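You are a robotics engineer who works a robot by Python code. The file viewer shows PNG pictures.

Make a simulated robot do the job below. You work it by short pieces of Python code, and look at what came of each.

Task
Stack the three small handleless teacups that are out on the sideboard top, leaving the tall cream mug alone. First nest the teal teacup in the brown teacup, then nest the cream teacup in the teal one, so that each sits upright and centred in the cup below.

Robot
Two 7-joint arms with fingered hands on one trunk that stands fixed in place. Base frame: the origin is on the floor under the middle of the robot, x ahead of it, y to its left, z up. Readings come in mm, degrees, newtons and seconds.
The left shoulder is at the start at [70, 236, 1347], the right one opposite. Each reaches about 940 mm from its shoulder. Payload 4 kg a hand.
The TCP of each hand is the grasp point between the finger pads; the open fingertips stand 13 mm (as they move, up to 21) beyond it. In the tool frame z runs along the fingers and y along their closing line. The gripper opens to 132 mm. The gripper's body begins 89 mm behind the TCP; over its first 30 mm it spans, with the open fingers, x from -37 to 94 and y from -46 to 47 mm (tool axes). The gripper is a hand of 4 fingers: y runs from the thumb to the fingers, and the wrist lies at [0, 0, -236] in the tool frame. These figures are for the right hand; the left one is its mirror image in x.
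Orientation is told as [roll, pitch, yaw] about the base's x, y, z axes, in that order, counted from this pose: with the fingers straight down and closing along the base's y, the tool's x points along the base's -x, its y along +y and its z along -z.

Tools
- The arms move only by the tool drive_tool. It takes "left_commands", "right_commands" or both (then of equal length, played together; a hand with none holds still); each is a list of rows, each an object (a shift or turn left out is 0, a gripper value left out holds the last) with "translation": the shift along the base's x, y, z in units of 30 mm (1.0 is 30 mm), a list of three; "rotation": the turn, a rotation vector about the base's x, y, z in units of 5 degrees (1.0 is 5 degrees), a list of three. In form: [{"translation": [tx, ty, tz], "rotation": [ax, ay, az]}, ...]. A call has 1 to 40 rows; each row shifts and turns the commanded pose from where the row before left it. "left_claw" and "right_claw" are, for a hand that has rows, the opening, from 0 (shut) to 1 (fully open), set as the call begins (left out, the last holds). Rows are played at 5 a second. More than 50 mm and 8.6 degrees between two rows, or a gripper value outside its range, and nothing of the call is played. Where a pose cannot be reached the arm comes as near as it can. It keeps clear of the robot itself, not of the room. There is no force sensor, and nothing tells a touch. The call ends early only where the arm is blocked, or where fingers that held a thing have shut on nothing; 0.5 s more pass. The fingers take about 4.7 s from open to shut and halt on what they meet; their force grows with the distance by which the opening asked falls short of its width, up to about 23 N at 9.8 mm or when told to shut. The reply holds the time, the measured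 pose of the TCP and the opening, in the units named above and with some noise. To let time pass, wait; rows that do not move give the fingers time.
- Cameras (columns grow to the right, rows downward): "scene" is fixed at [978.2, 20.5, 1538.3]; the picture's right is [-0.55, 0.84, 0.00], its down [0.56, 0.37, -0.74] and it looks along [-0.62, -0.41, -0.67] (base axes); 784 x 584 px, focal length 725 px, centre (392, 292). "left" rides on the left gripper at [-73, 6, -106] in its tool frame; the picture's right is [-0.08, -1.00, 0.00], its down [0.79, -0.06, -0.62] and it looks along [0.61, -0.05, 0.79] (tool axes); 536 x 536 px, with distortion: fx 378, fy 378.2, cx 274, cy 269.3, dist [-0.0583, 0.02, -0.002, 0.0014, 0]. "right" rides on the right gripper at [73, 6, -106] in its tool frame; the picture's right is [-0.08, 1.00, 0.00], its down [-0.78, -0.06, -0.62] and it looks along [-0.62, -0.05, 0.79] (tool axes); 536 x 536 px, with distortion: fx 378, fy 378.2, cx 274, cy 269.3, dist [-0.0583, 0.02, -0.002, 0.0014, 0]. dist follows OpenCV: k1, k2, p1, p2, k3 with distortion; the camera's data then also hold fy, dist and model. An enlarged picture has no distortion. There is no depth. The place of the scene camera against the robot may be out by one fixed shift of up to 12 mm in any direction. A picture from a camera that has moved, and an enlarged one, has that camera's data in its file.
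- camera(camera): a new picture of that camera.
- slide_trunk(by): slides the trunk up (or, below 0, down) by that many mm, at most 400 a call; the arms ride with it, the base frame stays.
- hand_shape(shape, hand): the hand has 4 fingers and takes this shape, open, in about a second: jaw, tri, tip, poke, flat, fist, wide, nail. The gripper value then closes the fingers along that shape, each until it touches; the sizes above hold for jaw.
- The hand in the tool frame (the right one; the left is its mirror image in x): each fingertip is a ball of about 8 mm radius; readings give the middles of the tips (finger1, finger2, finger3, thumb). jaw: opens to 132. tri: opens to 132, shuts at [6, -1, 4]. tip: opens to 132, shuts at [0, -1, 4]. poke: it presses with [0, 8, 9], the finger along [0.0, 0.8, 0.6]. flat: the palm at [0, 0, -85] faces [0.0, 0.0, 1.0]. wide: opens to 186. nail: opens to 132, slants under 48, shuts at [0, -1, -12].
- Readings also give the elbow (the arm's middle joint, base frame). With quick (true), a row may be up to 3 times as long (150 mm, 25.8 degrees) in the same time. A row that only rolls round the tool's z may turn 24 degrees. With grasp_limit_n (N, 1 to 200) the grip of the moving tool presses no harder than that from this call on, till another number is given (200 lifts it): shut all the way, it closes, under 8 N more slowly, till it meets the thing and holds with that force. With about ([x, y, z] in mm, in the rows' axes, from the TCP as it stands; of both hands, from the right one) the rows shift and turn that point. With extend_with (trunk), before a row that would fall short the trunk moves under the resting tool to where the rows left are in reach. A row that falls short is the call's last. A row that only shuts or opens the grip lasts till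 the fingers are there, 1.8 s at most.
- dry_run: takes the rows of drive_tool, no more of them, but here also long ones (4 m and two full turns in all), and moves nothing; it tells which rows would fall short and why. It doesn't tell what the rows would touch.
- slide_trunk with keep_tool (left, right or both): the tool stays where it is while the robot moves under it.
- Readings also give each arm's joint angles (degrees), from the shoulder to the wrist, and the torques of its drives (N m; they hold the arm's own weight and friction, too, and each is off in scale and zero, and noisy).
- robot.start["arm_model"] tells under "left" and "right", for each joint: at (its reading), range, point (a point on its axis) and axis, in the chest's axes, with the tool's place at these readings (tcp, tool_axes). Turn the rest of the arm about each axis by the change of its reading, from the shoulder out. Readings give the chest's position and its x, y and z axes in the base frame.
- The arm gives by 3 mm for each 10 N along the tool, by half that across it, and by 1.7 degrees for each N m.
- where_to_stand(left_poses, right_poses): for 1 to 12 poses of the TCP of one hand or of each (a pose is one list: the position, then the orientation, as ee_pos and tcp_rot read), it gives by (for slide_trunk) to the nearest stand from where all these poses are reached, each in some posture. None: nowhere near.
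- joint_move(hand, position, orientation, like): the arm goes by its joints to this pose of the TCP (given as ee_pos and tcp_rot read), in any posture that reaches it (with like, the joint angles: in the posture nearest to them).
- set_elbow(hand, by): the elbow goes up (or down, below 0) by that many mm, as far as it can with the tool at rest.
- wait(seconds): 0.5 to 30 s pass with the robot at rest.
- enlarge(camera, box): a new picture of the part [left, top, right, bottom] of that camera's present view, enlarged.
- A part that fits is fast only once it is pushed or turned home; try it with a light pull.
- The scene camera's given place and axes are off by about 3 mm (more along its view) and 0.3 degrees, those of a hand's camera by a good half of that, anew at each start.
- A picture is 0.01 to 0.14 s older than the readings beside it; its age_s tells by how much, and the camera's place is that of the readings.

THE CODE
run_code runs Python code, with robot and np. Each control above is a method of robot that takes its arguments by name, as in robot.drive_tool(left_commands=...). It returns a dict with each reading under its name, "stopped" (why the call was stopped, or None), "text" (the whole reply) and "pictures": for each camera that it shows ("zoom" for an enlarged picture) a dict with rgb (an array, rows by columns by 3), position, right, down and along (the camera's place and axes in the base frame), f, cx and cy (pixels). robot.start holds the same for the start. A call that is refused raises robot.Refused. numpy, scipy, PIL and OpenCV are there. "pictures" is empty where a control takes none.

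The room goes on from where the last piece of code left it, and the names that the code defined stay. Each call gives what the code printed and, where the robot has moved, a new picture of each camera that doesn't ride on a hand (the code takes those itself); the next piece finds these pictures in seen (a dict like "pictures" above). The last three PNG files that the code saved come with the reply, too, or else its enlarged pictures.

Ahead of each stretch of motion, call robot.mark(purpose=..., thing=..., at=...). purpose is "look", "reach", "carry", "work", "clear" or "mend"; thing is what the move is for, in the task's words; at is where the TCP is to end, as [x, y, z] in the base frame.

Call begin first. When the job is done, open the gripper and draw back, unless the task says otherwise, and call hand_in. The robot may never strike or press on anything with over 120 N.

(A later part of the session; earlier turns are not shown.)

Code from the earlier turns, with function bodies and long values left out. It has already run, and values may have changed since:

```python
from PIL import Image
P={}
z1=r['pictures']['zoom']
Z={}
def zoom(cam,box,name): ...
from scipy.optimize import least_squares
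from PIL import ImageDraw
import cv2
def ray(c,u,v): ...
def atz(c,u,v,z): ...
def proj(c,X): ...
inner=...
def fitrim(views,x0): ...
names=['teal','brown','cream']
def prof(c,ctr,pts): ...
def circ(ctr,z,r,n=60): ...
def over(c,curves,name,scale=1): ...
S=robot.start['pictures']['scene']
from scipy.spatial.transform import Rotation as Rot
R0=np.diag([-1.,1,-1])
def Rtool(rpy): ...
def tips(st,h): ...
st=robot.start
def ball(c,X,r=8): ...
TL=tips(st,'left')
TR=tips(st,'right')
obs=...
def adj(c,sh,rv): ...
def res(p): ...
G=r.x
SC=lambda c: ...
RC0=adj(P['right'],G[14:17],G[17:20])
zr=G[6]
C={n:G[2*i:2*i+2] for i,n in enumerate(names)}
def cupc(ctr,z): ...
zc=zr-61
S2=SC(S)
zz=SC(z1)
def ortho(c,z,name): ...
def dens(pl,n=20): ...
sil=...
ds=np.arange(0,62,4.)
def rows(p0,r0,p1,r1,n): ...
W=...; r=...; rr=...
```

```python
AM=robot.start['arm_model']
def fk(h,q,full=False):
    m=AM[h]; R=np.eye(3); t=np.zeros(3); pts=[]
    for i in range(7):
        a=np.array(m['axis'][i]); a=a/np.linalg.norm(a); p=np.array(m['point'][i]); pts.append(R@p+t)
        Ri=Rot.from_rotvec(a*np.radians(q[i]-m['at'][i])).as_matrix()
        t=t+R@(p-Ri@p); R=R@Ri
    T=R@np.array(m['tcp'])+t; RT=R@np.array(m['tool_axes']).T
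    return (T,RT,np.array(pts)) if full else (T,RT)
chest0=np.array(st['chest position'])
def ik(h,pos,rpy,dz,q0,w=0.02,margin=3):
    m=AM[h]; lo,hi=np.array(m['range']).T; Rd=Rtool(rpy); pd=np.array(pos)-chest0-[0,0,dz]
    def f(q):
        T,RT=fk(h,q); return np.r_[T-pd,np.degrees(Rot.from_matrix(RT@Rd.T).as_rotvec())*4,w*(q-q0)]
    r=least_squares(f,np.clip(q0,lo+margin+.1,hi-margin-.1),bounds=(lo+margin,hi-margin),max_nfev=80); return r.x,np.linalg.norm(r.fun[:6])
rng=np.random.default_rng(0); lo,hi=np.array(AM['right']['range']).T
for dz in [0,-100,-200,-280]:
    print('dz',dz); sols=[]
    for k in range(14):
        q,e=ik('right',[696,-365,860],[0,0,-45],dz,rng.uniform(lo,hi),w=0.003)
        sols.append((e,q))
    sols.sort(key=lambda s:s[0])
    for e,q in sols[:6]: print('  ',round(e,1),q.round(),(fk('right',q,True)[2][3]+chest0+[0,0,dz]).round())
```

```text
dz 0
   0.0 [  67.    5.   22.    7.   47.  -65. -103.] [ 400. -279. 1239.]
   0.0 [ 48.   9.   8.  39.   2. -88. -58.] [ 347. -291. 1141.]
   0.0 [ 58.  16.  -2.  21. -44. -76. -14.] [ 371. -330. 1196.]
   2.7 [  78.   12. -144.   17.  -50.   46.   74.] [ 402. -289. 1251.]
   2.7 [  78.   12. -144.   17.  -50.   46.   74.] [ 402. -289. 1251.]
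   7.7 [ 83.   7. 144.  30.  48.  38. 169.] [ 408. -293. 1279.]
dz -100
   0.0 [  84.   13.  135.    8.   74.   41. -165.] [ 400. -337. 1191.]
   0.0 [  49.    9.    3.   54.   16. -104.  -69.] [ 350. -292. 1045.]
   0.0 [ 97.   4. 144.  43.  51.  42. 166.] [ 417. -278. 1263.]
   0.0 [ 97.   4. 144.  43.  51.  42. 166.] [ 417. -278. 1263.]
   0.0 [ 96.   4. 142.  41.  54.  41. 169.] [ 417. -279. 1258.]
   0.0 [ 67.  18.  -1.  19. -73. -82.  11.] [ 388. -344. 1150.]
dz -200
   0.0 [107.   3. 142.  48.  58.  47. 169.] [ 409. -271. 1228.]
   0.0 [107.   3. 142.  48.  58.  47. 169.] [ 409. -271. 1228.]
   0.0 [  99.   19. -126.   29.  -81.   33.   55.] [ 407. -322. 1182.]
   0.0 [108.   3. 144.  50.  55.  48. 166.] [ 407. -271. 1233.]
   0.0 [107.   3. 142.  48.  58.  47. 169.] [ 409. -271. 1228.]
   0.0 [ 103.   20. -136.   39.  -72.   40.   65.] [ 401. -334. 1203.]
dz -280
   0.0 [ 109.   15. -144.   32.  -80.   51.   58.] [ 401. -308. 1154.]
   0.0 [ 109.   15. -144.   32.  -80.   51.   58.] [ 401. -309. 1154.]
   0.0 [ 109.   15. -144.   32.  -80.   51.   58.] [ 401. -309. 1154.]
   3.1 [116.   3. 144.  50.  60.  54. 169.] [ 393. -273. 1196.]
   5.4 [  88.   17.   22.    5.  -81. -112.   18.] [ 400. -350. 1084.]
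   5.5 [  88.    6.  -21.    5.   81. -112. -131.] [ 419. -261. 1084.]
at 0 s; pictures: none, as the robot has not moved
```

```python
q0=np.array(st['right_joint angles'])
for dz in [0,-60]:
  for seed in [[48,9,8,39,2,-88,-58],[45,25,20,50,-30,-88,-30]]:
    q1,e=ik('right',[680,-355,980],[0,0,-45],dz,np.array(seed,float)); print(dz,q1.round(),e)
    for t in np.linspace(0,1,11):
        T,RT,pts=fk('right',q0+(q1-q0)*t,True); print('   ',round(t,1),(T+chest0+[0,0,dz]).round(),RT[:,2].round(2),(pts[3]+chest0+[0,0,dz]).round())
def rpy_lean(yaw,lean): return (Rot.from_euler('z',yaw,degrees=True)*Rot.from_euler('y',-lean,degrees=True)).as_euler('xyz',degrees=True)
for dz in [0,-100,-200,-280]:
  for yaw in [-45,-15]:
    for lean in [10,20,30]:
        q,e=ik('right',[696,-365,860],rpy_lean(yaw,lean),dz,q0,margin=1); print(dz,yaw,lean,q.round(),round(e,1))
```

```text
0 [  45.    8.    7.   63.    2. -109.  -58.] 0.006055808123909063
    0.0 [ 433. -453. 1156.] [ 0.01 -0.   -1.  ] [ 154. -511. 1544.]
    0.1 [ 522. -487. 1177.] [ 0.37  0.03 -0.93] [ 124. -548. 1491.]
    0.2 [ 593. -536. 1212.] [ 0.66 -0.01 -0.75] [ 106. -573. 1428.]
    0.3 [ 638. -599. 1244.] [ 0.83 -0.14 -0.54] [ 101. -582. 1361.]
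    0.4 [ 658. -665. 1254.] [ 0.86 -0.32 -0.39] [ 112. -577. 1293.]
    0.5 [ 662. -716. 1230.] [ 0.79 -0.5  -0.35] [ 136. -558. 1231.]
    0.6 [ 661. -735. 1174.] [ 0.66 -0.61 -0.44] [ 171. -524. 1179.]
    0.7 [ 665. -708. 1100.] [ 0.51 -0.61 -0.61] [ 213. -478. 1141.]
    0.8 [ 674. -629. 1031.] [ 0.35 -0.48 -0.8 ] [ 258. -422. 1120.]
    0.9 [ 683. -506.  986.] [ 0.19 -0.26 -0.95] [ 302. -358. 1116.]
    1.0 [ 680. -355.  980.] [-0.  0. -1.] [ 337. -288. 1128.]
0 [  58.    8.   30.   40.  -75. -112.    5.] 0.25159645034426215
    0.0 [ 433. -453. 1156.] [ 0.01 -0.   -1.  ] [ 154. -511. 1544.]
    0.1 [ 509. -514. 1196.] [ 0.34 -0.04 -0.94] [ 121. -548. 1494.]
    0.2 [ 554. -588. 1234.] [ 0.56 -0.13 -0.82] [ 102. -572. 1432.]
    0.3 [ 571. -665. 1250.] [ 0.67 -0.25 -0.7 ] [  99. -582. 1366.]
    0.4 [ 572. -728. 1232.] [ 0.67 -0.35 -0.65] [ 114. -578. 1301.]
    0.5 [ 572. -760. 1180.] [ 0.61 -0.41 -0.68] [ 145. -560. 1243.]
    0.6 [ 581. -749. 1109.] [ 0.52 -0.38 -0.77] [ 187. -528. 1198.]
    0.7 [ 604. -694. 1039.] [ 0.4  -0.29 -0.87] [ 238. -484. 1169.]
    0.8 [ 634. -600.  988.] [ 0.28 -0.16 -0.95] [ 290. -430. 1158.]
    0.9 [ 663. -482.  967.] [ 0.14 -0.04 -0.99] [ 337. -368. 1165.]
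    1.0 [ 680. -355.  980.] [-0.  0. -1.] [ 375. -300. 1189.]
-60 [  49.    8.    7.   64.   -0. -112.  -56.] 19.663473910934236
    0.0 [ 433. -453. 1096.] [ 0.01 -0.   -1.  ] [ 154. -511. 1484.]
    0.1 [ 522. -488. 1120.] [ 0.38  0.03 -0.93] [ 123. -548. 1432.]
    0.2 [ 594. -538. 1159.] [ 0.67 -0.02 -0.74] [ 105. -572. 1369.]
    0.3 [ 638. -602. 1196.] [ 0.84 -0.15 -0.53] [ 101. -582. 1302.]
    0.4 [ 657. -667. 1209.] [ 0.87 -0.33 -0.37] [ 113. -577. 1235.]
    0.5 [ 662. -718. 1190.] [ 0.79 -0.51 -0.33] [ 140. -558. 1175.]
    0.6 [ 663. -736. 1138.] [ 0.66 -0.62 -0.42] [ 178. -525. 1125.]
    0.7 [ 670. -707. 1070.] [ 0.52 -0.61 -0.6 ] [ 223. -479. 1090.]
    0.8 [ 684. -629. 1007.] [ 0.37 -0.48 -0.79] [ 271. -424. 1072.]
    0.9 [ 696. -507.  969.] [ 0.22 -0.26 -0.94] [ 316. -360. 1072.]
    1.0 [ 695. -358.  970.] [ 0.03 -0.01 -1.  ] [ 353. -291. 1089.]
-60 [  49.    8.    7.   64.   -0. -112.  -56.] 19.663531878542305
    0.0 [ 433. -453. 1096.] [ 0.01 -0.   -1.  ] [ 154. -511. 1484.]
    0.1 [ 522. -488. 1120.] [ 0.38  0.03 -0.93] [ 123. -548. 1432.]
    0.2 [ 593. -538. 1159.] [ 0.67 -0.02 -0.74] [ 105. -572. 1369.]
    0.3 [ 638. -602. 1196.] [ 0.83 -0.15 -0.53] [ 101. -582. 1302.]
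    0.4 [ 657. -667. 1209.] [ 0.87 -0.33 -0.37] [ 113. -577. 1235.]
    0.5 [ 662. -718. 1190.] [ 0.79 -0.51 -0.33] [ 140. -558. 1175.]
    0.6 [ 663. -736. 1138.] [ 0.66 -0.62 -0.42] [ 178. -525. 1125.]
    0.7 [ 670. -707. 1070.] [ 0.52 -0.61 -0.6 ] [ 223. -479. 1090.]
    0.8 [ 684. -629. 1007.] [ 0.37 -0.48 -0.79] [ 271. -424. 1072.]
    0.9 [ 696. -507.  969.] [ 0.22 -0.26 -0.94] [ 316. -360. 1072.]
    1.0 [ 695. -358.  970.] [ 0.03 -0.01 -1.  ] [ 353. -291. 1089.]
0 -45 10 [-65. 146.  16.  89. -20.   6.  99.] 112.8
0 -45 20 [-65. 146.  17.  92. -22.  -2.  99.] 111.1
0 -45 30 [-65. 146.  17.  95. -23. -11.  98.] 114.7
0 -15 10 [-65. 146.  15.  89. -16.   7.  71.] 105.2
0 -15 20 [-65. 146.  13.  92. -14.  -1.  70.] 95.8
0 -15 30 [-65. 146.  12.  95. -10. -10.  70.] 92.5
-100 -45 10 [-65. 146.  27.  82. -36.  13.  95.] 56.0
-100 -45 20 [-65. 146.  29.  87. -38.   2.  96.] 51.9
-100 -45 30 [-65. 146.  29.  92. -39. -10.  98.] 54.0
-100 -15 10 [-65. 146.  25.  82. -31.  15.  66.] 44.8
-100 -15 20 [-65. 146.  24.  86. -28.   5.  68.] 28.7
-100 -15 30 [-65. 146.  22.  91. -24.  -8.  70.] 19.2
-200 -45 10 [-65. 146.  43.  74. -58.  18.  85.] 25.1
-200 -45 20 [-65. 146.  45.  80. -59.   5.  89.] 17.3
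-200 -45 30 [-65. 146.  45.  86. -60.  -7.  94.] 15.8
-200 -15 10 [-65. 146.  41.  72. -54.  21.  55.] 12.3
-200 -15 20 [-61. 146.  35.  81. -45.  12.  63.] 0.0
-200 -15 30 [-57. 144.  29.  92. -38.  -2.  68.] 0.0
-280 -45 10 [-65. 146.  57.  66. -76.  16.  75.] 17.8
-280 -45 20 [-65. 146.  59.  72. -76.   5.  81.] 6.5
-280 -45 30 [-65. 146.  59.  80. -76.  -7.  88.] 0.9
-280 -15 10 [-65. 146.  56.  64. -73.  20.  44.] 5.3
-280 -15 20 [-53. 146.  37.  81. -53.  17.  61.] 0.0
-280 -15 30 [-48. 145.  30.  93. -43.   5.  68.] 0.0
at 0 s; pictures: none, as the robot has not moved
```

```python
for dz in [220,250,280]:
  for yaw,lean in [(0,8),(0,12),(0,15),(10,12),(-10,15)]:
    o=rpy_lean(yaw,lean); o2=[0,0,-10]
    W=[([670,-368,915],o),([696,-365,856],o),([696,-365,890],o),([640,-430,945],o),([517,-592,945],o),([517,-592,885],o),([517,-592,935],o),([394,-645,920],o2),([394,-645,858],o2),([394,-645,975],o2),([517,-592,975],o2),([517,-592,915],o2)]
    W=[(st['right_ee_pos'],st['right_tcp_rot'])]+[(np.array(a)+[0,0,dz],b) for a,b in W]
    rr=sum([rows(*a,*b,3) for a,b in zip(W[:-1],W[1:])],[])
    r=robot.dry_run(right_commands=rr); print(dz,yaw,lean,r['text'].split('\n')[0][:170])
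```

```text
220 0 8 right hand would fall short: row 6, 7, 8, 9 (row 6: joint 1, 2 at its end (1 is at the shoulder); short by 19.0 mm and 0.0 degrees; another posture of the arm reaches the
220 0 12 every row is in reach
220 0 15 every row is in reach
220 10 12 every row is in reach
220 -10 15 every row is in reach
250 0 8 right hand would fall short: row 6, 7, 8, 9 (row 6: joint 1, 2 at its end (1 is at the shoulder); short by 12.0 mm and 0.0 degrees; another posture of the arm reaches the
250 0 12 every row is in reach
250 0 15 every row is in reach
250 10 12 every row is in reach
250 -10 15 every row is in reach
280 0 8 right hand would fall short: row 6, 7, 8, 9 (row 6: joint 1, 2 at its end (1 is at the shoulder); short by 12.0 mm and 0.0 degrees; another posture of the arm reaches the
280 0 12 every row is in reach
280 0 15 every row is in reach
280 10 12 every row is in reach
280 -10 15 every row is in reach
at 0 s; pictures: scene
```

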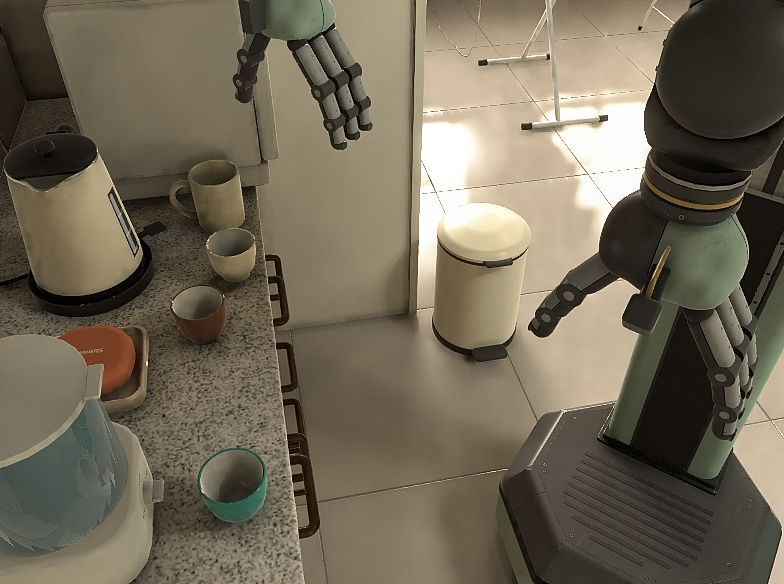

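```python
from scipy.spatial.transform import Slerp
def path_rows(p0,r0,way,step=25,last=None,smooth=True):
    # way: list of (pos,rpy); rounded corners, eased ends
    Pp=np.array([p0]+[w[0] for w in way],float); Rs=Rot.from_euler('xyz',[r0]+[w[1] for w in way],degrees=True)
    seg=np.maximum(np.linalg.norm(np.diff(Pp,axis=0),axis=1),1e-3); s=np.r_[0,np.cumsum(seg)]; L=s[-1]
    last=last or step*0.35
    ss=[0.]
    while ss[-1]<L:
        x=ss[-1]; ss.append(x+min(step,step*0.4+0.6*x,last+0.35*(L-x)))
    ss=np.array(ss)*L/ss[-1]
    X=np.c_[[np.interp(ss,s,Pp[:,i]) for i in range(3)]].T; RR=Slerp(s,Rs)(np.clip(ss,0,L))
    if smooth and len(X)>4: X[1:-1]=0.25*X[:-2]+0.5*X[1:-1]+0.25*X[2:]
    return [dict(translation=((X[i+1]-X[i])/30).tolist(),rotation=(np.degrees((RR[i+1]*RR[i].inv()).as_rotvec())/5).tolist()) for i in range(len(X)-1)]
def show(r): print(r['stopped'],{k:r[k] for k in ['clock','right_ee_pos','right_tcp_rot','right_width','right_fingertips','right_joint angles','right_joint torques','right_elbow','chest position']})
def go(way,step=25,last=None,**kw):
    global cur,cmd
    rr=path_rows(cmd[0],cmd[1],way,step,last)
    cur=robot.drive_tool(right_commands=rr,**kw); cmd=(np.array(way[-1][0],float),np.array(way[-1][1],float)); print(len(rr),'rows'); show(cur); return cur
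def hand(name):
    r=robot.camera(camera='right'); P[name]=r['pictures']['right']; Image.fromarray(P[name]['rgb']).save(name+'.png'); return P[name]
O1=np.array([0,-13.,0])
robot.mark(purpose='reach',thing='teal teacup',at=[693,-365,860])
cur=robot.slide_trunk(by=-225); show(cur); print(cur['left_ee_pos'])
cmd=(np.array(cur['right_ee_pos']),np.array(cur['right_tcp_rot']))
way=[([680,-365,908],O1)]
d=robot.dry_run(right_commands=path_rows(*cmd,way+[([693,-365,858],O1)],35))['text']; print(d)
if d.startswith('every'):
    go(way,step=35,right_claw=0.78)
    h=hand('h1'); over(h,cupc(C['teal'],zr)[:1]+[circ(C['teal'],zr,33.4)],'h1.png',2)
```

```text
None {'clock': 3.4, 'right_ee_pos': [433.9, -454.4, 926.9], 'right_tcp_rot': [0.1, 0.1, -0.1], 'right_width': 132.0, 'right_fingertips': [[22.5, 74.1, 5.1], [-0.8, 73.8, 4.2], [-22.9, 74.4, 5.7], [0.0, -74.6, 4.3]], 'right_joint angles': [-14.9, 126.6, 8.7, 112.9, -66.5, 28.5, 36.7], 'right_joint torques': [10.8, 15.26, 6.13, -3.83, 0.2, -0.08, 0.05], 'right_elbow': [154.2, -511.4, 1320.6], 'chest position': [3.0, -3.3, 1122.4]}
[559.4, -25.8, 897.7]
every row is in reach
right fingertips at the last pose, as now bent (base frame): [[671.0, -291.0, 849.0], [694.0, -291.0, 855.0], [716.0, -291.0, 860.0], [694.0, -440.0, 856.0]]
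10 rows
None {'clock': 6.5, 'right_ee_pos': [678.7, -367.0, 910.2], 'right_tcp_rot': [-0.3, -12.9, 0.0], 'right_width': 102.1, 'right_fingertips': [[22.8, 59.2, 5.6], [-0.2, 59.5, 6.2], [-23.0, 59.1, 6.3], [0.0, -61.2, 3.8]], 'right_joint angles': [-52.2, 146.1, 34.5, 78.2, -53.2, 27.6, 43.3], 'right_joint torques': [21.03, 6.68, 5.73, -4.37, 0.37, -0.19, 0.15], 'right_elbow': [320.7, -415.8, 1283.9], 'chest position': [4.3, -2.4, 1122.2]}
at 6 s; pictures: scene, h1.png
```

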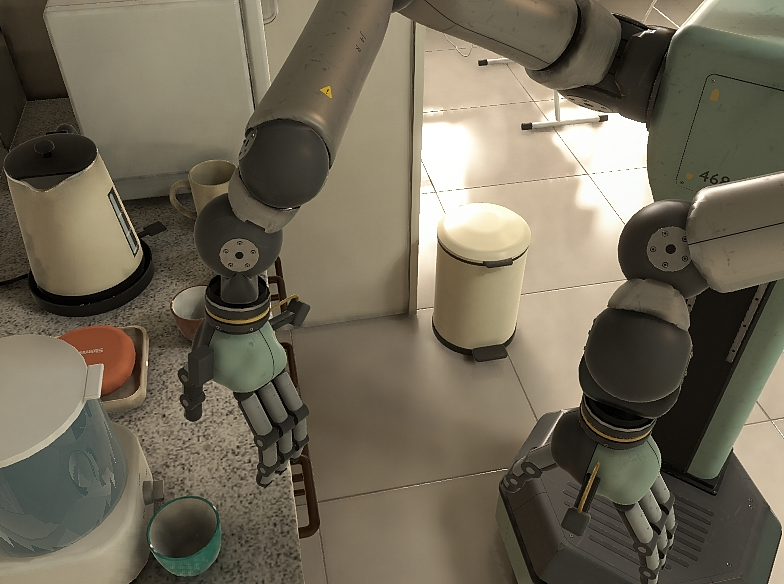

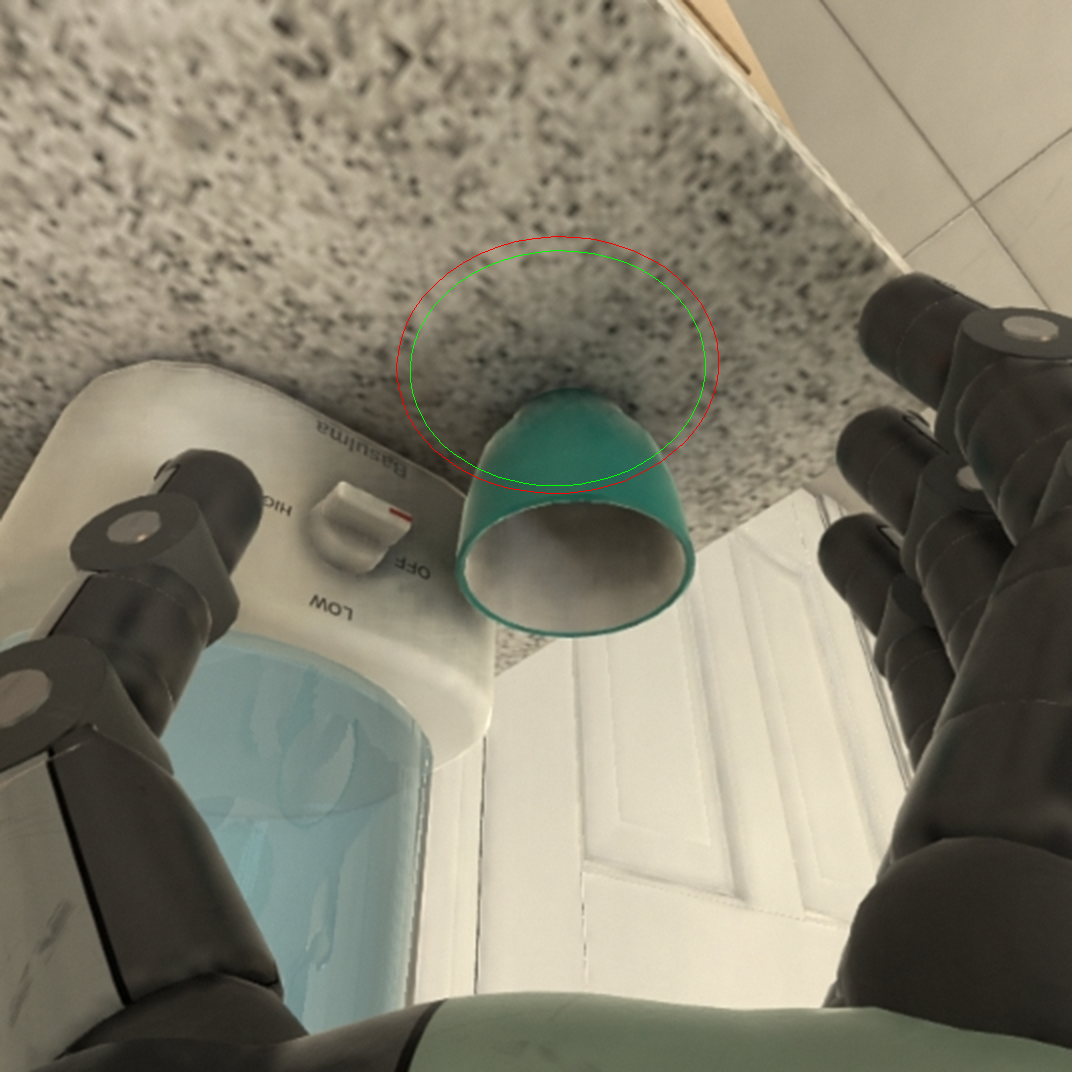

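```python
zoom('scene',[125,485,245,580],'s_teal2')
zoom('right',[213,185,363,335],'r_teal2')
zoom('scene',[60,400,300,583],'s_app')
```

```text
at 6 s; pictures: s_teal2.png, r_teal2.png, s_app.png
```

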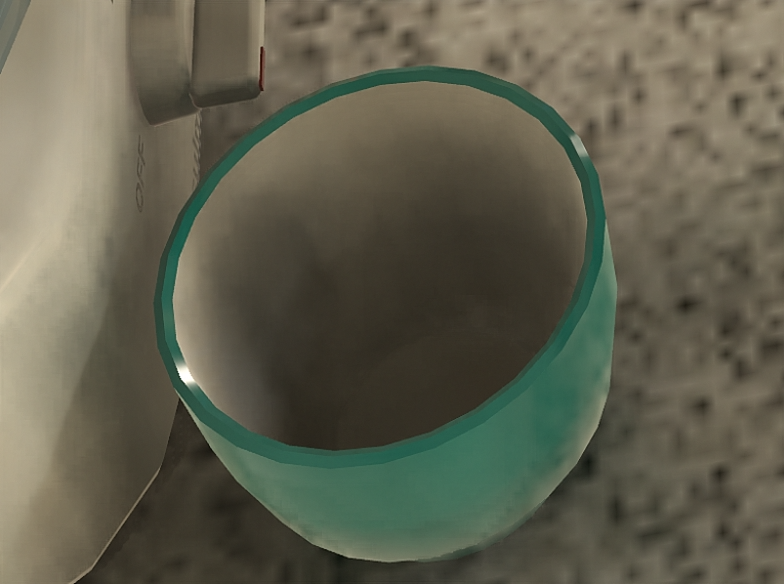

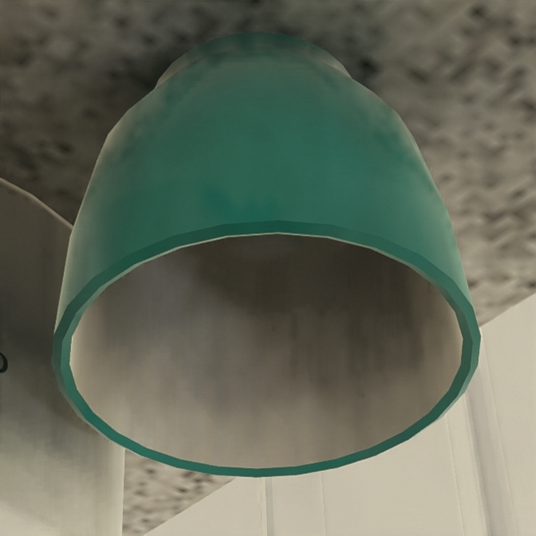

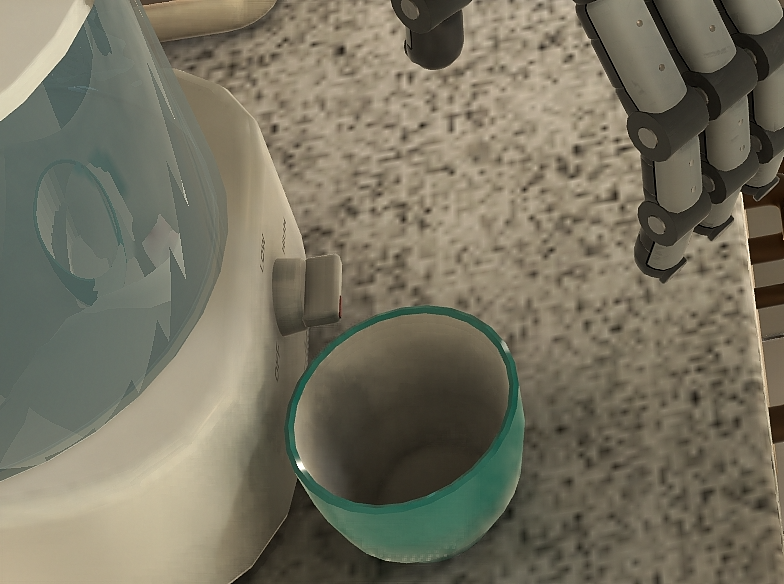

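```python
inner['s_teal2']=[(173,300),(186,237),(228,176),(300,117),(360,91),(425,81),(490,90),(545,121),(578,172),(587,240),(572,300),(520,372),(440,428),(340,451),(265,439),(205,395),(180,345)]
inner['r_teal2']=[(70,355),(82,312),(135,268),(200,243),(275,234),(350,245),(415,277),(452,312),(463,350),(445,395),(400,432),(335,459),(260,469),(185,459),(120,431),(80,392)]
def fit1(c,pts,z=None,r=None,x0=None):
    X=np.mean([atz(c,u,v,z or (x0 or 880)) for u,v in pts],0)
    def res(p):
        zz=z or p[2]; rr=r or p[2]
        return [np.hypot(*(atz(c,u,v,zz)[:2]-p[:2]))-rr for u,v in pts]
    s=least_squares(res,[X[0],X[1],33 if z else X[2]]); return s.x,np.std(s.fun).round(2)
print(fit1(SC(Z['s_teal2']),inner['s_teal2'],z=zr),fit1(Z['r_teal2'],inner['r_teal2'],z=zr),fit1(Z['r_teal2'],inner['r_teal2'],r=33.35))
def tri(obs):
    A=np.zeros((3,3));b=np.zeros(3)
    for c,uv in obs:
        d=ray(c,*uv);M=np.eye(3)-np.outer(d,d);A+=M;b+=M@np.array(c['position'])
    X=np.linalg.solve(A,b); return X,[np.linalg.norm(np.cross(ray(c,*uv),X-c['position'])).round(1) for c,uv in obs]
sa=SC(Z['s_app']); h=P['h1']
print('knob red',tri([(sa,(341,307)),(h,(200.5,257.5))]))
print('knob other end',tri([(sa,(338,257)),(h,(170,242))]))
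print('OFF',tri([(sa,(277,368)),(h,(206.5,285))]))
print('LOW',tri([(sa,(263,252)),(h,(166,304))]))
print('base outline h',[atz(h,u/2,v/2,zc).round()[:2] for u,v in [(100,375),(160,360),(230,370),(350,428),(465,497)]])
print('base outline s',[atz(sa,u,v,zc).round()[:2] for u,v in [(296,480),(288,520),(255,565),(235,582),(260,125),(235,92),(195,73)]])
for z in [1010,1020,1030,1040]:
    print(z,fit1(RC0,[(206,440),(226,421),(266,413),(305,420),(327,443),(305,468),(266,475),(225,467)],z=z),fit1(S2,[(0,336),(30,335),(60,342),(80,360),(87,385),(80,415),(55,443),(20,460)],z=z))
```

```text
(array([ 768.56, -364.26,   33.45]), np.float64(0.24)) (array([ 769.01, -364.76,   33.01]), np.float64(0.31)) (array([ 770.91, -364.8 ,  859.91]), np.float64(0.31))
knob red (array([ 750.2 , -414.95,  849.73]), [np.float64(0.1), np.float64(0.1)])
knob other end (array([ 736.72, -430.2 ,  848.83]), [np.float64(0.5), np.float64(0.5)])
OFF (array([ 777.63, -416.76,  849.12]), [np.float64(0.7), np.float64(0.7)])
LOW (array([ 758.51, -434.27,  876.27]), [np.float64(0.2), np.float64(0.2)])
base outline h [array([ 728., -516.]), array([ 724., -494.]), array([ 730., -473.]), array([ 759., -441.]), array([ 798., -406.])]
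base outline s [array([ 789., -410.]), array([ 801., -401.]), array([ 818., -399.]), array([ 825., -400.]), array([ 695., -532.]), array([ 689., -552.]), array([ 691., -573.])]
1010 (array([ 859.57, -499.49,   84.35]), np.float64(1.63)) (array([ 820.98, -519.11,   86.13]), np.float64(2.21))
1020 (array([ 839.54, -497.5 ,   80.97]), np.float64(1.56)) (array([ 823.95, -508.67,   84.48]), np.float64(2.17))
1030 (array([ 819.52, -495.51,   77.58]), np.float64(1.5)) (array([ 826.92, -498.24,   82.83]), np.float64(2.13))
1040 (array([ 799.5 , -493.52,   74.19]), np.float64(1.43)) (array([ 829.89, -487.8 ,   81.18]), np.float64(2.09))
at 6 s; pictures: none, as the robot has not moved
```

```python
C['teal']=np.array([769.3,-364.6])
qa=np.array(cur['right_joint angles']); T,RT=fk('right',qa); print('model',T+chest0+[0,0,-225],cur['right_ee_pos'])
seeds={'low':[55,9,8,39,2,-80,-58],'high':[103,20,-136,39,-72,40,65],'high2':[107,3,142,48,58,47,169]}
for fam,seed in seeds.items():
  for dz in [0,-60,-120,-170,-225]:
    for lean in [12,18,24]:
        o=rpy_lean(-50,lean); q=np.array(seed,float); es=[]
        for i,p in enumerate([[767,-362,860],[755,-350,920],[640,-460,945],[517,-592,945],[517,-592,888],[394,-645,930],[394,-645,860],[394,-645,970],[517,-592,970]]):
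            q,e=ik('right',p,o,dz,q,margin=2); es.append(round(e))
            if i==0: qq=q
        print(fam,dz,lean,es,qq.round())
```

```text
model [ 676.6  -365.28  916.9 ] [678.7, -367.0, 910.2]
low 0 12 [7, 0, 0, 0, 0, 0, 0, 0, 0] [ 63.   8.  -6.  10.   0. -64. -44.]
low 0 18 [0, 0, 0, 0, 0, 0, 0, 0, 0] [ 56.   6.  -8.  23.   9. -67. -49.]
low 0 24 [0, 0, 0, 0, 0, 0, 0, 0, 0] [ 50.   7. -12.  34.  15. -67. -50.]
low -60 12 [0, 0, 0, 0, 0, 2, 0, 23, 7] [ 58.   8.  -4.  29.   8. -79. -52.]
low -60 18 [0, 0, 0, 0, 0, 0, 0, 4, 0] [ 52.   8.  -9.  40.  11. -80. -51.]
low -60 24 [0, 0, 0, 0, 0, 0, 0, 0, 0] [ 48.   9. -14.  47.  14. -79. -49.]
low -120 12 [0, 0, 10, 25, 0, 33, 0, 54, 38] [ 58.   9.  -4.  40.   7. -90. -52.]
low -120 18 [0, 0, 0, 7, 0, 14, 0, 34, 19] [ 53.  10.  -9.  49.   9. -89. -50.]
low -120 24 [0, 0, 0, 0, 0, 0, 0, 14, 1] [ 49.  11. -15.  55.  12. -88. -48.]
low -170 12 [0, 0, 34, 50, 22, 59, 23, 78, 62] [ 59.  10.  -5.  45.   6. -96. -51.]
low -170 18 [0, 0, 20, 31, 4, 39, 4, 58, 43] [ 55.  11.  -9.  53.   7. -95. -49.]
low -170 24 [0, 0, 5, 13, 0, 19, 0, 39, 24] [ 51.  13. -15.  59.   9. -94. -47.]
low -225 12 [0, 0, 59, 75, 49, 85, 51, 104, 86] [  63.   10.   -5.   48.    5. -102.  -51.]
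low -225 18 [0, 0, 44, 57, 31, 66, 32, 84, 68] [  58.   11.  -10.   55.    6. -101.  -49.]
low -225 24 [0, 0, 29, 38, 12, 46, 12, 64, 49] [  55.   13.  -14.   62.    7. -100.  -46.]
high 0 12 [22, 5, 0, 0, 0, 0, 0, 0, 0] [  76.    8. -145.   14.  -45.   33.   85.]
high 0 18 [13, 0, 56, 87, 80, 117, 105, 125, 0] [  76.    6. -145.   14.  -46.   28.   85.]
high 0 24 [5, 7, 71, 105, 98, 135, 125, 142, 0] [  75.    4. -145.   13.  -47.   22.   86.]
high -60 12 [13, 0, 0, 0, 0, 0, 0, 0, 0] [  82.    8. -145.   16.  -52.   36.   81.]
high -60 18 [3, 0, 0, 0, 0, 0, 0, 0, 0] [  82.    6. -145.   15.  -53.   31.   82.]
high -60 24 [0, 0, 0, 0, 0, 0, 0, 0, 0] [  85.   10. -137.   29.  -54.   13.   83.]
high -120 12 [7, 0, 0, 0, 0, 32, 0, 0, 0] [  88.    8. -145.   18.  -58.   39.   77.]
high -120 18 [0, 0, 0, 0, 0, 0, 0, 0, 0] [  91.   10. -139.   26.  -59.   26.   79.]
high -120 24 [0, 0, 0, 0, 0, 0, 0, 0, 0] [  94.   14. -135.   39.  -59.   12.   84.]
high -170 12 [6, 0, 0, 0, 0, 60, 0, 0, 0] [  93.    8. -145.   19.  -63.   40.   74.]
high -170 18 [0, 0, 0, 0, 0, 63, 0, 0, 0] [  97.   12. -137.   30.  -64.   25.   77.]
high -170 24 [0, 0, 0, 0, 0, 0, 0, 0, 0] [ 100.   16. -135.   43.  -62.   13.   84.]
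high -225 12 [7, 4, 0, 2, 0, 90, 52, 110, 14] [  99.    8. -145.   21.  -68.   42.   71.]
high -225 18 [0, 0, 0, 0, 0, 91, 55, 110, 10] [ 102.   12. -138.   31.  -68.   28.   75.]
high -225 24 [0, 0, 0, 0, 0, 93, 0, 0, 0] [ 105.   16. -135.   45.  -66.   15.   82.]
high2 0 12 [17, 1, 0, 0, 0, 0, 0, 0, 0] [ 79.   4. 145.  21.  32.  40. 170.]
high2 0 18 [2, 0, 0, 0, 0, 0, 0, 0, 0] [ 76.   4. 145.  16.  27.  43. 170.]
high2 0 24 [0, 0, 0, 0, 0, 0, 0, 0, 0] [ 80.  -4. 139.  32.  21.  33. 170.]
high2 -60 12 [8, 0, 0, 0, 0, 0, 0, 0, 0] [ 86.   3. 145.  27.  35.  43. 170.]
high2 -60 18 [0, 0, 0, 0, 0, 0, 0, 0, 0] [ 88.  -2. 141.  34.  31.  37. 170.]
high2 -60 24 [0, 0, 0, 0, 0, 0, 0, 0, 0] [ 90.  -9. 136.  45.  26.  29. 170.]
high2 -120 12 [2, 0, 0, 0, 0, 0, 0, 0, 0] [ 94.   2. 145.  32.  39.  46. 170.]
high2 -120 18 [0, 0, 0, 0, 0, 0, 0, 0, 0] [ 96.  -5. 138.  43.  35.  37. 170.]
high2 -120 24 [0, 0, 0, 0, 0, 0, 0, 0, 0] [ 97. -12. 134.  52.  31.  29. 170.]
high2 -170 12 [1, 0, 0, 0, 0, 0, 0, 0, 0] [ 99.   1. 145.  36.  41.  48. 170.]
high2 -170 18 [0, 0, 0, 0, 0, 0, 0, 0, 0] [102.  -6. 137.  47.  38.  38. 170.]
high2 -170 24 [0, 0, 0, 0, 0, 0, 0, 0, 0] [102. -13. 133.  55.  34.  31. 170.]
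high2 -225 12 [1, 0, 0, 0, 0, 0, 0, 0, 0] [105.   1. 145.  39.  43.  51. 170.]
high2 -225 18 [0, 0, 0, 0, 0, 0, 0, 0, 0] [107.  -7. 137.  49.  41.  41. 170.]
high2 -225 24 [0, 0, 0, 0, 0, 0, 0, 0, 0] [107. -14. 132.  57.  38.  33. 170.]
at 6 s; pictures: none, as the robot has not moved
```

```python
from scipy.optimize import minimize
for dz in [-25,-35,-45]:
    for lean in [13,15]:
        o=rpy_lean(-50,lean); q=np.array(seeds['low'],float); es=[]
        for i,p in enumerate([[767,-362,860],[755,-350,920],[640,-460,945],[517,-592,945],[517,-592,888],[394,-645,930],[394,-645,860],[420,-635,965],[517,-592,965]]):
            q,e=ik('right',p,o,dz,q,margin=1); es.append((round(e),round(q[5])))
            if i==0: qq=q
        print(dz,lean,es,qq.round())
m=AM['right']; AX=np.array(m['axis']);AX/=np.linalg.norm(AX,axis=1)[:,None]; PT=np.array(m['point']); AT=np.array(m['at'])
def fkb(Q,dz):
    n=len(Q); R=np.tile(np.eye(3),(n,1,1)); t=np.zeros((n,3)); pts=[]
    for i in range(7):
        pts.append(R@PT[i]+t); Ri=Rot.from_rotvec(np.outer(np.radians(Q[:,i]-AT[i]),AX[i])).as_matrix()
        t=t+np.einsum('nij,nj->ni',R,PT[i]-Ri@PT[i]); R=R@Ri
    off=chest0+[0,0,dz]
    return R@np.array(m['tcp'])+t+off,R@np.array(m['tool_axes']).T,np.stack(pts,1)+off
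HP=np.array([[35,70,10],[-35,70,10],[0,-72,10],[100,0,-106],[0,0,-120],[0,0,-236.]])
def clear(X):
    def cyl(c,r,top): return np.hypot(np.maximum(np.hypot(X[...,0]-c[0],X[...,1]-c[1])-r,0),np.maximum(X[...,2]-top,0))
    u=(X[...,0]-X[...,1])/2**.5; v=(X[...,0]+X[...,1])/2**.5
    cnt=np.hypot(np.maximum(660-u,0),np.maximum(X[...,2]-880,0))
    mw=np.sqrt(np.maximum(660-u,0)**2+np.maximum(v+410,0)**2+np.maximum(X[...,2]-1150,0)**2)
    la=np.maximum(np.hypot(X[...,0]-560,X[...,1]+26)-90,0)
    return np.stack([cyl((826,-498),100,1035),cyl((522,-823),90,1050),cnt,mw,la],-1)
DZ=-35
def segstats(q0,q1,n=13):
    Q=np.linspace(q0,q1,n); T,R,pts=fkb(Q,DZ); X=np.concatenate([T[:,None]+np.einsum('nij,kj->nki',R,HP),pts[:,3:5]],1)
    d=T[-1]-T[0]; s=np.clip((T-T[0])@d/(d@d+1e-9),0,1); dev=np.linalg.norm(T-T[0]-s[:,None]*d,axis=1)
    L=np.linalg.norm(np.diff(X[:,:6],axis=0),axis=2).sum(0).mean()
    return dict(T=T,R=R,el=pts[:,3],L=L,dev=dev,sink=min(T[0,2],T[-1,2])-T[:,2],cl=clear(X).min(1))
O2=rpy_lean(-50,14); print(O2)
PB=[650,-330,985]
qb,e=ik('right',PB,O2,DZ,np.array([45,15,0,60,0,-95,-50.])); print(qb,e)
def cost(qm):
    c=0
    for a,b in [(qa,qm),(qm,qb)]:
        s=segstats(a,b); c+=s['L']+0.5*np.linalg.norm(b-a)+0.05*(np.maximum(s['dev']-110,0)**2).sum()+0.1*(np.maximum(s['sink']-15,0)**2).sum()+0.05*(np.maximum(110-s['cl'],0)**2).sum()
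    return c
r=minimize(cost,(qa+qb)/2,bounds=list(zip(lo+8,hi-8)),method='L-BFGS-B'); qm=r.x; print(qm.round(),r.fun)
for a,b in [(qa,qm),(qm,qb),(qa,qb)]:
    s=segstats(a,b,7); print('L',s['L'])
    for i in range(7): print('  ',s['T'][i].round(),s['R'][i][:,2].round(2),s['el'][i].round(),s['dev'][i].round(),s['cl'][i].round())
```

```text
-25 13 [(0, -71), (0, -88), (0, -103), (0, -106), (0, -98), (0, -108), (0, -97), (0, -112), (0, -109)] [ 61.   7.  -4.  19.   6. -71. -49.]
-25 15 [(0, -72), (0, -88), (0, -102), (0, -105), (0, -97), (0, -106), (0, -95), (0, -110), (0, -107)] [ 57.   7.  -5.  26.   9. -72. -51.]
-35 13 [(0, -74), (0, -89), (0, -105), (0, -108), (0, -100), (0, -109), (0, -99), (0, -113), (0, -110)] [ 59.   7.  -4.  24.   7. -74. -51.]
-35 15 [(0, -75), (0, -89), (0, -104), (0, -106), (0, -98), (0, -107), (0, -97), (0, -112), (0, -109)] [ 56.   7.  -6.  29.   9. -75. -51.]
-45 13 [(0, -76), (0, -91), (0, -106), (0, -109), (0, -101), (0, -111), (0, -100), (3, -114), (0, -111)] [ 58.   7.  -4.  27.   8. -76. -51.]
-45 15 [(0, -77), (0, -91), (0, -105), (0, -107), (0, -100), (0, -109), (0, -98), (0, -113), (0, -110)] [ 55.   7.  -6.  32.   9. -77. -51.]
[  0. -14. -50.]
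[  34.41   10.35   -2.89   87.71    0.02 -112.    -42.67] 4.296612591626014
[ 44.  78. -69. 127.  74. -57. -81.] 1248.652685622013
L 436.4599454041269
   [ 677. -365. 1107.] [ 0.23 -0.01 -0.97] [ 322. -414. 1476.] 0.0 [ 86. 330. 209. 495. 192.]
   [ 707. -480. 1173.] [ 0.59 -0.04 -0.8 ] [ 243. -475. 1498.] 92.0 [120. 276. 250. 452. 321.]
   [ 701. -548. 1225.] [ 0.85 -0.05 -0.52] [ 166. -525. 1481.] 126.0 [136. 213. 282. 392. 379.]
   [ 677. -570. 1262.] [ 0.98 -0.08 -0.17] [ 110. -561. 1431.] 121.0 [164. 190. 310. 323. 397.]
   [ 644. -563. 1285.] [ 0.97 -0.2   0.12] [  87. -580. 1363.] 100.0 [191. 193. 313. 289. 388.]
   [ 613. -536. 1285.] [ 0.9  -0.38  0.23] [ 103. -582. 1295.] 64.0 [203. 223. 295. 239. 359.]
   [ 595. -481. 1258.] [ 0.87 -0.48  0.12] [ 151. -568. 1246.] 0.0 [195. 288. 272. 213. 292.]
L 335.03430899135225
   [ 595. -481. 1258.] [ 0.87 -0.48  0.12] [ 151. -568. 1246.] 0.0 [195. 288. 272. 213. 292.]
   [ 647. -452. 1239.] [ 0.87 -0.49 -0.02] [ 193. -543. 1203.] 49.0 [169. 308. 263. 221. 241.]
   [ 684. -433. 1213.] [ 0.84 -0.52 -0.19] [ 229. -507. 1162.] 79.0 [148. 310. 255. 255. 204.]
   [ 704. -420. 1175.] [ 0.76 -0.52 -0.4 ] [ 257. -463. 1125.] 90.0 [121. 305. 245. 304. 183.]
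   [ 707. -404. 1120.] [ 0.62 -0.47 -0.63] [ 277. -412. 1093.] 82.0 [ 97. 304. 212. 358. 177.]
   [ 689. -376. 1053.] [ 0.42 -0.35 -0.83] [ 288. -356. 1067.] 52.0 [ 67. 322. 151. 416. 161.]
   [ 652. -331.  983.] [ 0.17 -0.19 -0.97] [ 291. -296. 1049.] 0.0 [109. 361.  85. 474. 121.]
L 1070.0387223434063
   [ 677. -365. 1107.] [ 0.23 -0.01 -0.97] [ 322. -414. 1476.] 0.0 [ 86. 330. 209. 495. 192.]
   [ 700. -580. 1201.] [ 0.64 -0.2  -0.74] [ 217. -516. 1458.] 236.0 [132. 215. 282. 392. 401.]
   [ 642. -752. 1219.] [ 0.74 -0.47 -0.48] [ 128. -574. 1372.] 404.0 [206. 141. 295. 276. 530.]
   [ 574. -827. 1143.] [ 0.59 -0.7  -0.4 ] [  92. -577. 1247.] 475.0 [257.  47. 214. 158. 558.]
   [ 560. -773. 1020.] [ 0.38 -0.74 -0.56] [ 121. -525. 1125.] 433.0 [213.   0. 104. 188. 490.]
   [ 607. -591.  944.] [ 0.25 -0.54 -0.8 ] [ 201. -426. 1051.] 266.0 [ 69. 106.  33. 331. 347.]
   [ 652. -331.  983.] [ 0.17 -0.19 -0.97] [ 291. -296. 1049.] 0.0 [109. 361.  85. 474. 121.]
at 6 s; pictures: none, as the robot has not moved
```

```python
PB=[700,-320,950]
qb,e=ik('right',PB,O2,DZ,np.array([45,15,0,60,0,-95,-50.])); print(qb,e)
def cost(qm):
    c=0
    for a,b in [(qa,qm),(qm,qb)]:
        s=segstats(a,b); T=s['T']
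        c+=s['L']+0.5*np.linalg.norm(b-a)+0.05*(np.maximum(s['dev']-140,0)**2).sum()+0.1*(np.maximum(s['sink']-15,0)**2).sum()+0.1*(np.maximum(85-s['cl'],0)**2).sum()+0.003*(np.maximum(T[:,0]-T[:,1]-1150,0)**2).sum()
    return c
out=[]
for k in range(8):
    x0=qm if k==0 else np.clip((qa+qb)/2+rng.normal(0,35,7),lo+9,hi-9)
    r=minimize(cost,x0,bounds=list(zip(lo+8,hi-8)),method='L-BFGS-B'); out.append((r.fun,r.x)); print(r.x.round(),round(r.fun))
qm=min(out,key=lambda s:s[0])[1]
for a,b in [(qa,qm),(qm,qb)]:
    s=segstats(a,b,7); print('L',s['L'])
    for i in range(7): print('  ',s['T'][i].round(),s['R'][i][:,2].round(2),s['el'][i].round(),s['dev'][i].round(),s['cl'][i].round())
T,R,_=fkb(qm[None],DZ); PM=T[0]; OM=Rot.from_matrix(R[0]@R0.T).as_euler('xyz',degrees=True); print(PM,OM)
```

```text
[  40.71    9.22   -6.76   71.9     3.49 -103.26  -43.31] 0.0028948032449493365
[ 47.  75. -69. 136.  76. -55. -89.] 1502
[ 53.  90. -29. 136. -76. -62.   9.] 1741
[ 10.   3.  34. 136. -40. -68. -38.] 1050
[ 53.  89. -32. 136. -76. -62.  38.] 1719
[ 55.  90. -34. 136. -76. -64.  28.] 1719
[-50. -15.  49. 136. -76. -40. -42.] 7048
[ 10.   3.  34. 136. -40. -68. -38.] 1050
[ 55.  90. -34. 136. -76. -64.  25.] 1719
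L 420.903161637842
   [ 677. -365. 1107.] [ 0.23 -0.01 -0.97] [ 322. -414. 1476.] 0.0 [ 86. 330. 209. 495. 192.]
   [ 658. -484. 1139.] [ 0.49  0.   -0.87] [ 224. -519. 1446.] 89.0 [120. 227. 233. 382. 304.]
   [ 628. -550. 1145.] [ 0.7  -0.03 -0.71] [ 129. -576. 1358.] 132.0 [138. 164. 234. 280. 366.]
   [ 605. -568. 1140.] [ 0.84 -0.1  -0.53] [  69. -575. 1234.] 142.0 [141. 138. 227. 227. 383.]
   [ 593. -548. 1141.] [ 0.91 -0.19 -0.37] [  59. -516. 1106.] 121.0 [143. 147. 208. 268. 363.]
   [ 584. -502. 1155.] [ 0.92 -0.28 -0.28] [  95. -410. 1011.] 72.0 [159. 188. 210. 318. 318.]
   [ 572. -436. 1180.] [ 0.91 -0.31 -0.27] [ 157. -274.  976.] 0.0 [208. 255. 251. 395. 252.]
L 304.76416141738724
   [ 572. -436. 1180.] [ 0.91 -0.31 -0.27] [ 157. -274.  976.] 0.0 [208. 255. 251. 395. 252.]
   [ 623. -422. 1137.] [ 0.87 -0.26 -0.42] [ 188. -276.  986.] 27.0 [143. 265. 223. 423. 230.]
   [ 666. -398. 1093.] [ 0.79 -0.2  -0.57] [ 218. -279.  999.] 42.0 [ 95. 296. 177. 463. 200.]
   [ 695. -370. 1050.] [ 0.68 -0.16 -0.72] [ 247. -281. 1014.] 45.0 [ 81. 332. 135. 481. 172.]
   [ 710. -344. 1010.] [ 0.53 -0.14 -0.84] [ 273. -283. 1032.] 38.0 [ 85. 361. 101. 483. 148.]
   [ 711. -326.  976.] [ 0.35 -0.15 -0.92] [ 297. -285. 1052.] 22.0 [ 98. 377.  75. 486. 130.]
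   [ 700. -320.  950.] [ 0.16 -0.19 -0.97] [ 320. -288. 1073.] 0.0 [101. 382.  52. 490. 119.]
[ 571.68 -435.94 1179.65] [ 51.85 -64.07 -73.59]
at 6 s; pictures: none, as the robot has not moved
```

```python
qm2=qm.copy(); qm2[1]=6; qm2[3]=134
T,R,_=fkb(qm2[None],DZ); PM=T[0]; OM=Rot.from_matrix(R[0]@R0.T).as_euler('xyz',degrees=True)
s=segstats(qa,qm2); print(PM,OM,s['dev'].max(),s['cl'].min(0))
robot.mark(purpose='mend',thing='teal teacup',at=PM.round().tolist())
cur=robot.slide_trunk(by=190); show(cur)
try:
    cur=robot.joint_move(hand='right',position=PM.tolist(),orientation=OM.tolist(),like=qm2.tolist()); show(cur)
except robot.Refused as e: print('refused',e)
cmd=(np.array(cur['right_ee_pos']),np.array(cur['right_tcp_rot']))
h=hand('h2'); over(h,[circ(C['teal'],zr,36.4)],'h2.png',1)
```

```text
[ 575.93 -449.68 1173.96] [ 47.11 -64.97 -69.71] 133.19973952936954 [ 86.09 135.   207.35 227.71 192.43]
None {'clock': 9.3, 'right_ee_pos': [680.2, -366.6, 1099.8], 'right_tcp_rot': [-0.3, -12.8, 0.0], 'right_width': 102.1, 'right_fingertips': [[22.8, 59.2, 5.6], [-0.2, 59.5, 6.2], [-23.0, 59.1, 6.3], [0.0, -61.2, 3.8]], 'right_joint angles': [-52.4, 146.0, 34.8, 78.2, -53.4, 27.4, 43.2], 'right_joint torques': [20.98, 6.66, 5.71, -4.13, 0.41, -0.15, 0.08], 'right_elbow': [319.1, -413.1, 1476.2], 'chest position': [6.1, -0.4, 1312.7]}
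None {'clock': 12.7, 'right_ee_pos': [574.6, -450.8, 1174.3], 'right_tcp_rot': [47.0, -65.0, -69.8], 'right_width': 102.1, 'right_fingertips': [[22.8, 59.2, 5.6], [-0.2, 59.5, 6.2], [-23.0, 59.1, 6.3], [0.0, -61.2, 3.8]], 'right_joint angles': [-19.4, 73.1, 19.1, 135.1, -23.4, -61.2, 24.2], 'right_joint torques': [8.13, 16.74, 7.56, 0.08, 1.94, -0.11, 0.23], 'right_elbow': [68.0, -569.4, 1217.0], 'chest position': [2.4, -2.7, 1311.7]}
at 13 s; pictures: scene, h2.png
```

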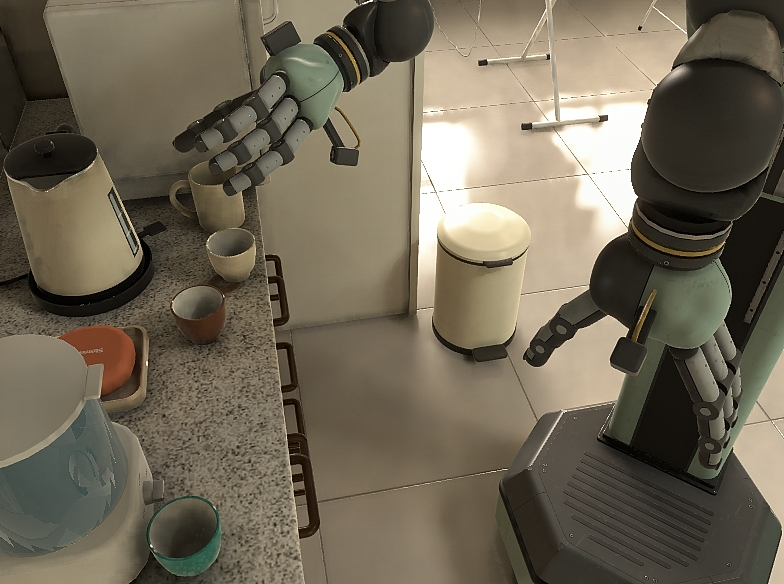

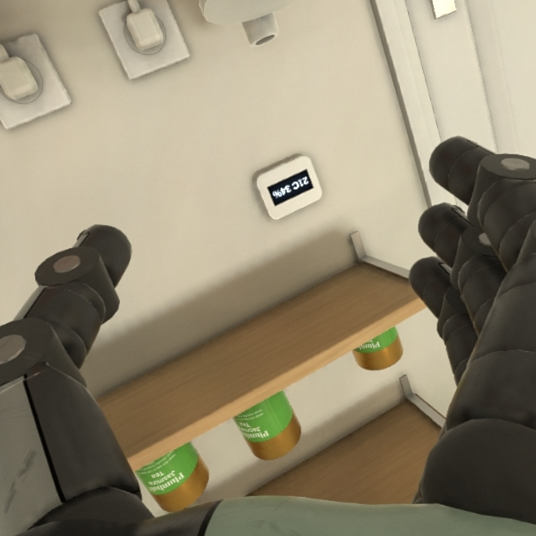

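```python
R2=Rtool(O2); print(R2)
def tcp_for(ctr,zrim,R,depth=14,tipz=5.5): return np.r_[ctr,zrim-depth]-R@np.array([0,-1,tipz])
PG=tcp_for(C['teal'],zr,R2); PRE=PG-R2[:,2]*50+R2[:,0]*15; print(PG,PRE)
W=[cmd,([640,-350,1040],rpy_lean(-45,30)),(PRE,O2),(PG,O2),(PRE,O2),([640,-440,945],O2),([517,-592,945],O2),([517,-592,882],O2),([517,-592,925],O2),([394,-645,910],O2),([394,-645,852],O2),([420,-635,962],O2),([517,-592,962],O2)]
rr=sum([rows(*a,*b,3) for a,b in zip(W[:-1],W[1:])],[])
print(robot.dry_run(right_commands=rr)['text'])
qc=np.array(cur['right_joint angles'])
s=segstats(qc,qb,9)
for i in range(9): print('  ',s['T'][i].round(),s['R'][i][:,2].round(2),s['el'][i].round(),s['dev'][i].round(),s['cl'][i].round())
```

```text
[[-0.62  0.77  0.16]
 [ 0.74  0.64 -0.19]
 [-0.24  0.   -0.97]]
[ 769.21 -362.94  852.65] [ 752.08 -342.52  897.53]
every row is in reach
right fingertips at the last pose, as now bent (base frame): [[550.0, -537.0, 950.0], [564.0, -554.0, 956.0], [579.0, -572.0, 961.0], [472.0, -631.0, 957.0]]
   [ 574. -448. 1178.] [ 0.9  -0.33 -0.28] [  69. -571. 1217.] 0.0 [199. 244. 247. 225. 265.]
   [ 583. -524. 1170.] [ 0.82 -0.5  -0.29] [  73. -554. 1171.] 77.0 [160. 178. 232. 229. 317.]
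   [ 585. -579. 1140.] [ 0.7  -0.61 -0.36] [  88. -531. 1128.] 137.0 [129. 121. 211. 242. 342.]
   [ 590. -604. 1094.] [ 0.59 -0.65 -0.48] [ 115. -502. 1092.] 179.0 [ 97.  89. 182. 262. 348.]
   [ 603. -598. 1041.] [ 0.48 -0.63 -0.61] [ 151. -467. 1064.] 198.0 [ 69. 100. 136. 291. 340.]
   [ 624. -561.  994.] [ 0.39 -0.54 -0.74] [ 192. -427. 1047.] 189.0 [ 42. 142.  92. 330. 313.]
   [ 651. -498.  959.] [ 0.31 -0.43 -0.85] [ 237. -383. 1043.] 151.0 [  0. 208.  61. 378. 258.]
   [ 679. -415.  944.] [ 0.24 -0.3  -0.92] [ 280. -337. 1052.] 86.0 [ 12. 291.  45. 433. 191.]
   [ 700. -320.  950.] [ 0.16 -0.19 -0.97] [ 320. -288. 1073.] 0.0 [101. 382.  52. 490. 119.]
at 13 s; pictures: scene
```

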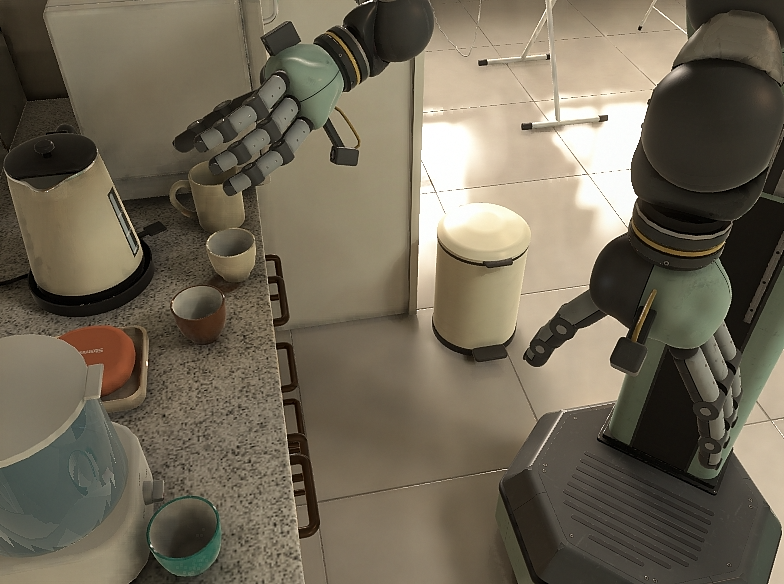

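```python
way=[([640,-355,1040],rpy_lean(-42,36)),(PRE,O2)]
rr=path_rows(*cmd,way,32); print(len(rr),max(np.linalg.norm(x['rotation'])*5 for x in rr))
d=robot.dry_run(right_commands=rr+rows(PRE,O2,PG,O2,5))['text']; print(d)
if d.startswith('every'):
    robot.mark(purpose='reach',thing='teal teacup',at=PG.round().tolist())
    go(way,step=32,right_claw=0.71)
    h=hand('h3'); over(h,[circ(C['teal'],zr,36.4),circ(C['teal'],zr,33.4)],'h3.png',2)
```

```text
13 7.395668040961323
every row is in reach
right fingertips at the last pose, as now bent (base frame): [[802.0, -308.0, 841.0], [816.0, -325.0, 846.0], [831.0, -342.0, 852.0], [724.0, -402.0, 848.0]]
13 rows
None {'clock': 17.2, 'right_ee_pos': [754.7, -340.4, 895.3], 'right_tcp_rot': [0.1, -13.7, -50.1], 'right_width': 93.6, 'right_fingertips': [[23.2, 54.5, 5.8], [-0.4, 54.1, 6.6], [-23.2, 54.0, 5.6], [0.4, -55.8, 3.7]], 'right_joint angles': [83.9, 6.2, -137.5, 16.3, -59.9, 29.6, 75.8], 'right_joint torques': [26.22, 1.62, 0.92, -4.09, 0.36, -0.23, 0.07], 'right_elbow': [411.6, -254.3, 1249.6], 'chest position': [5.6, -1.8, 1310.7]}
at 17 s; pictures: scene, h3.png
```

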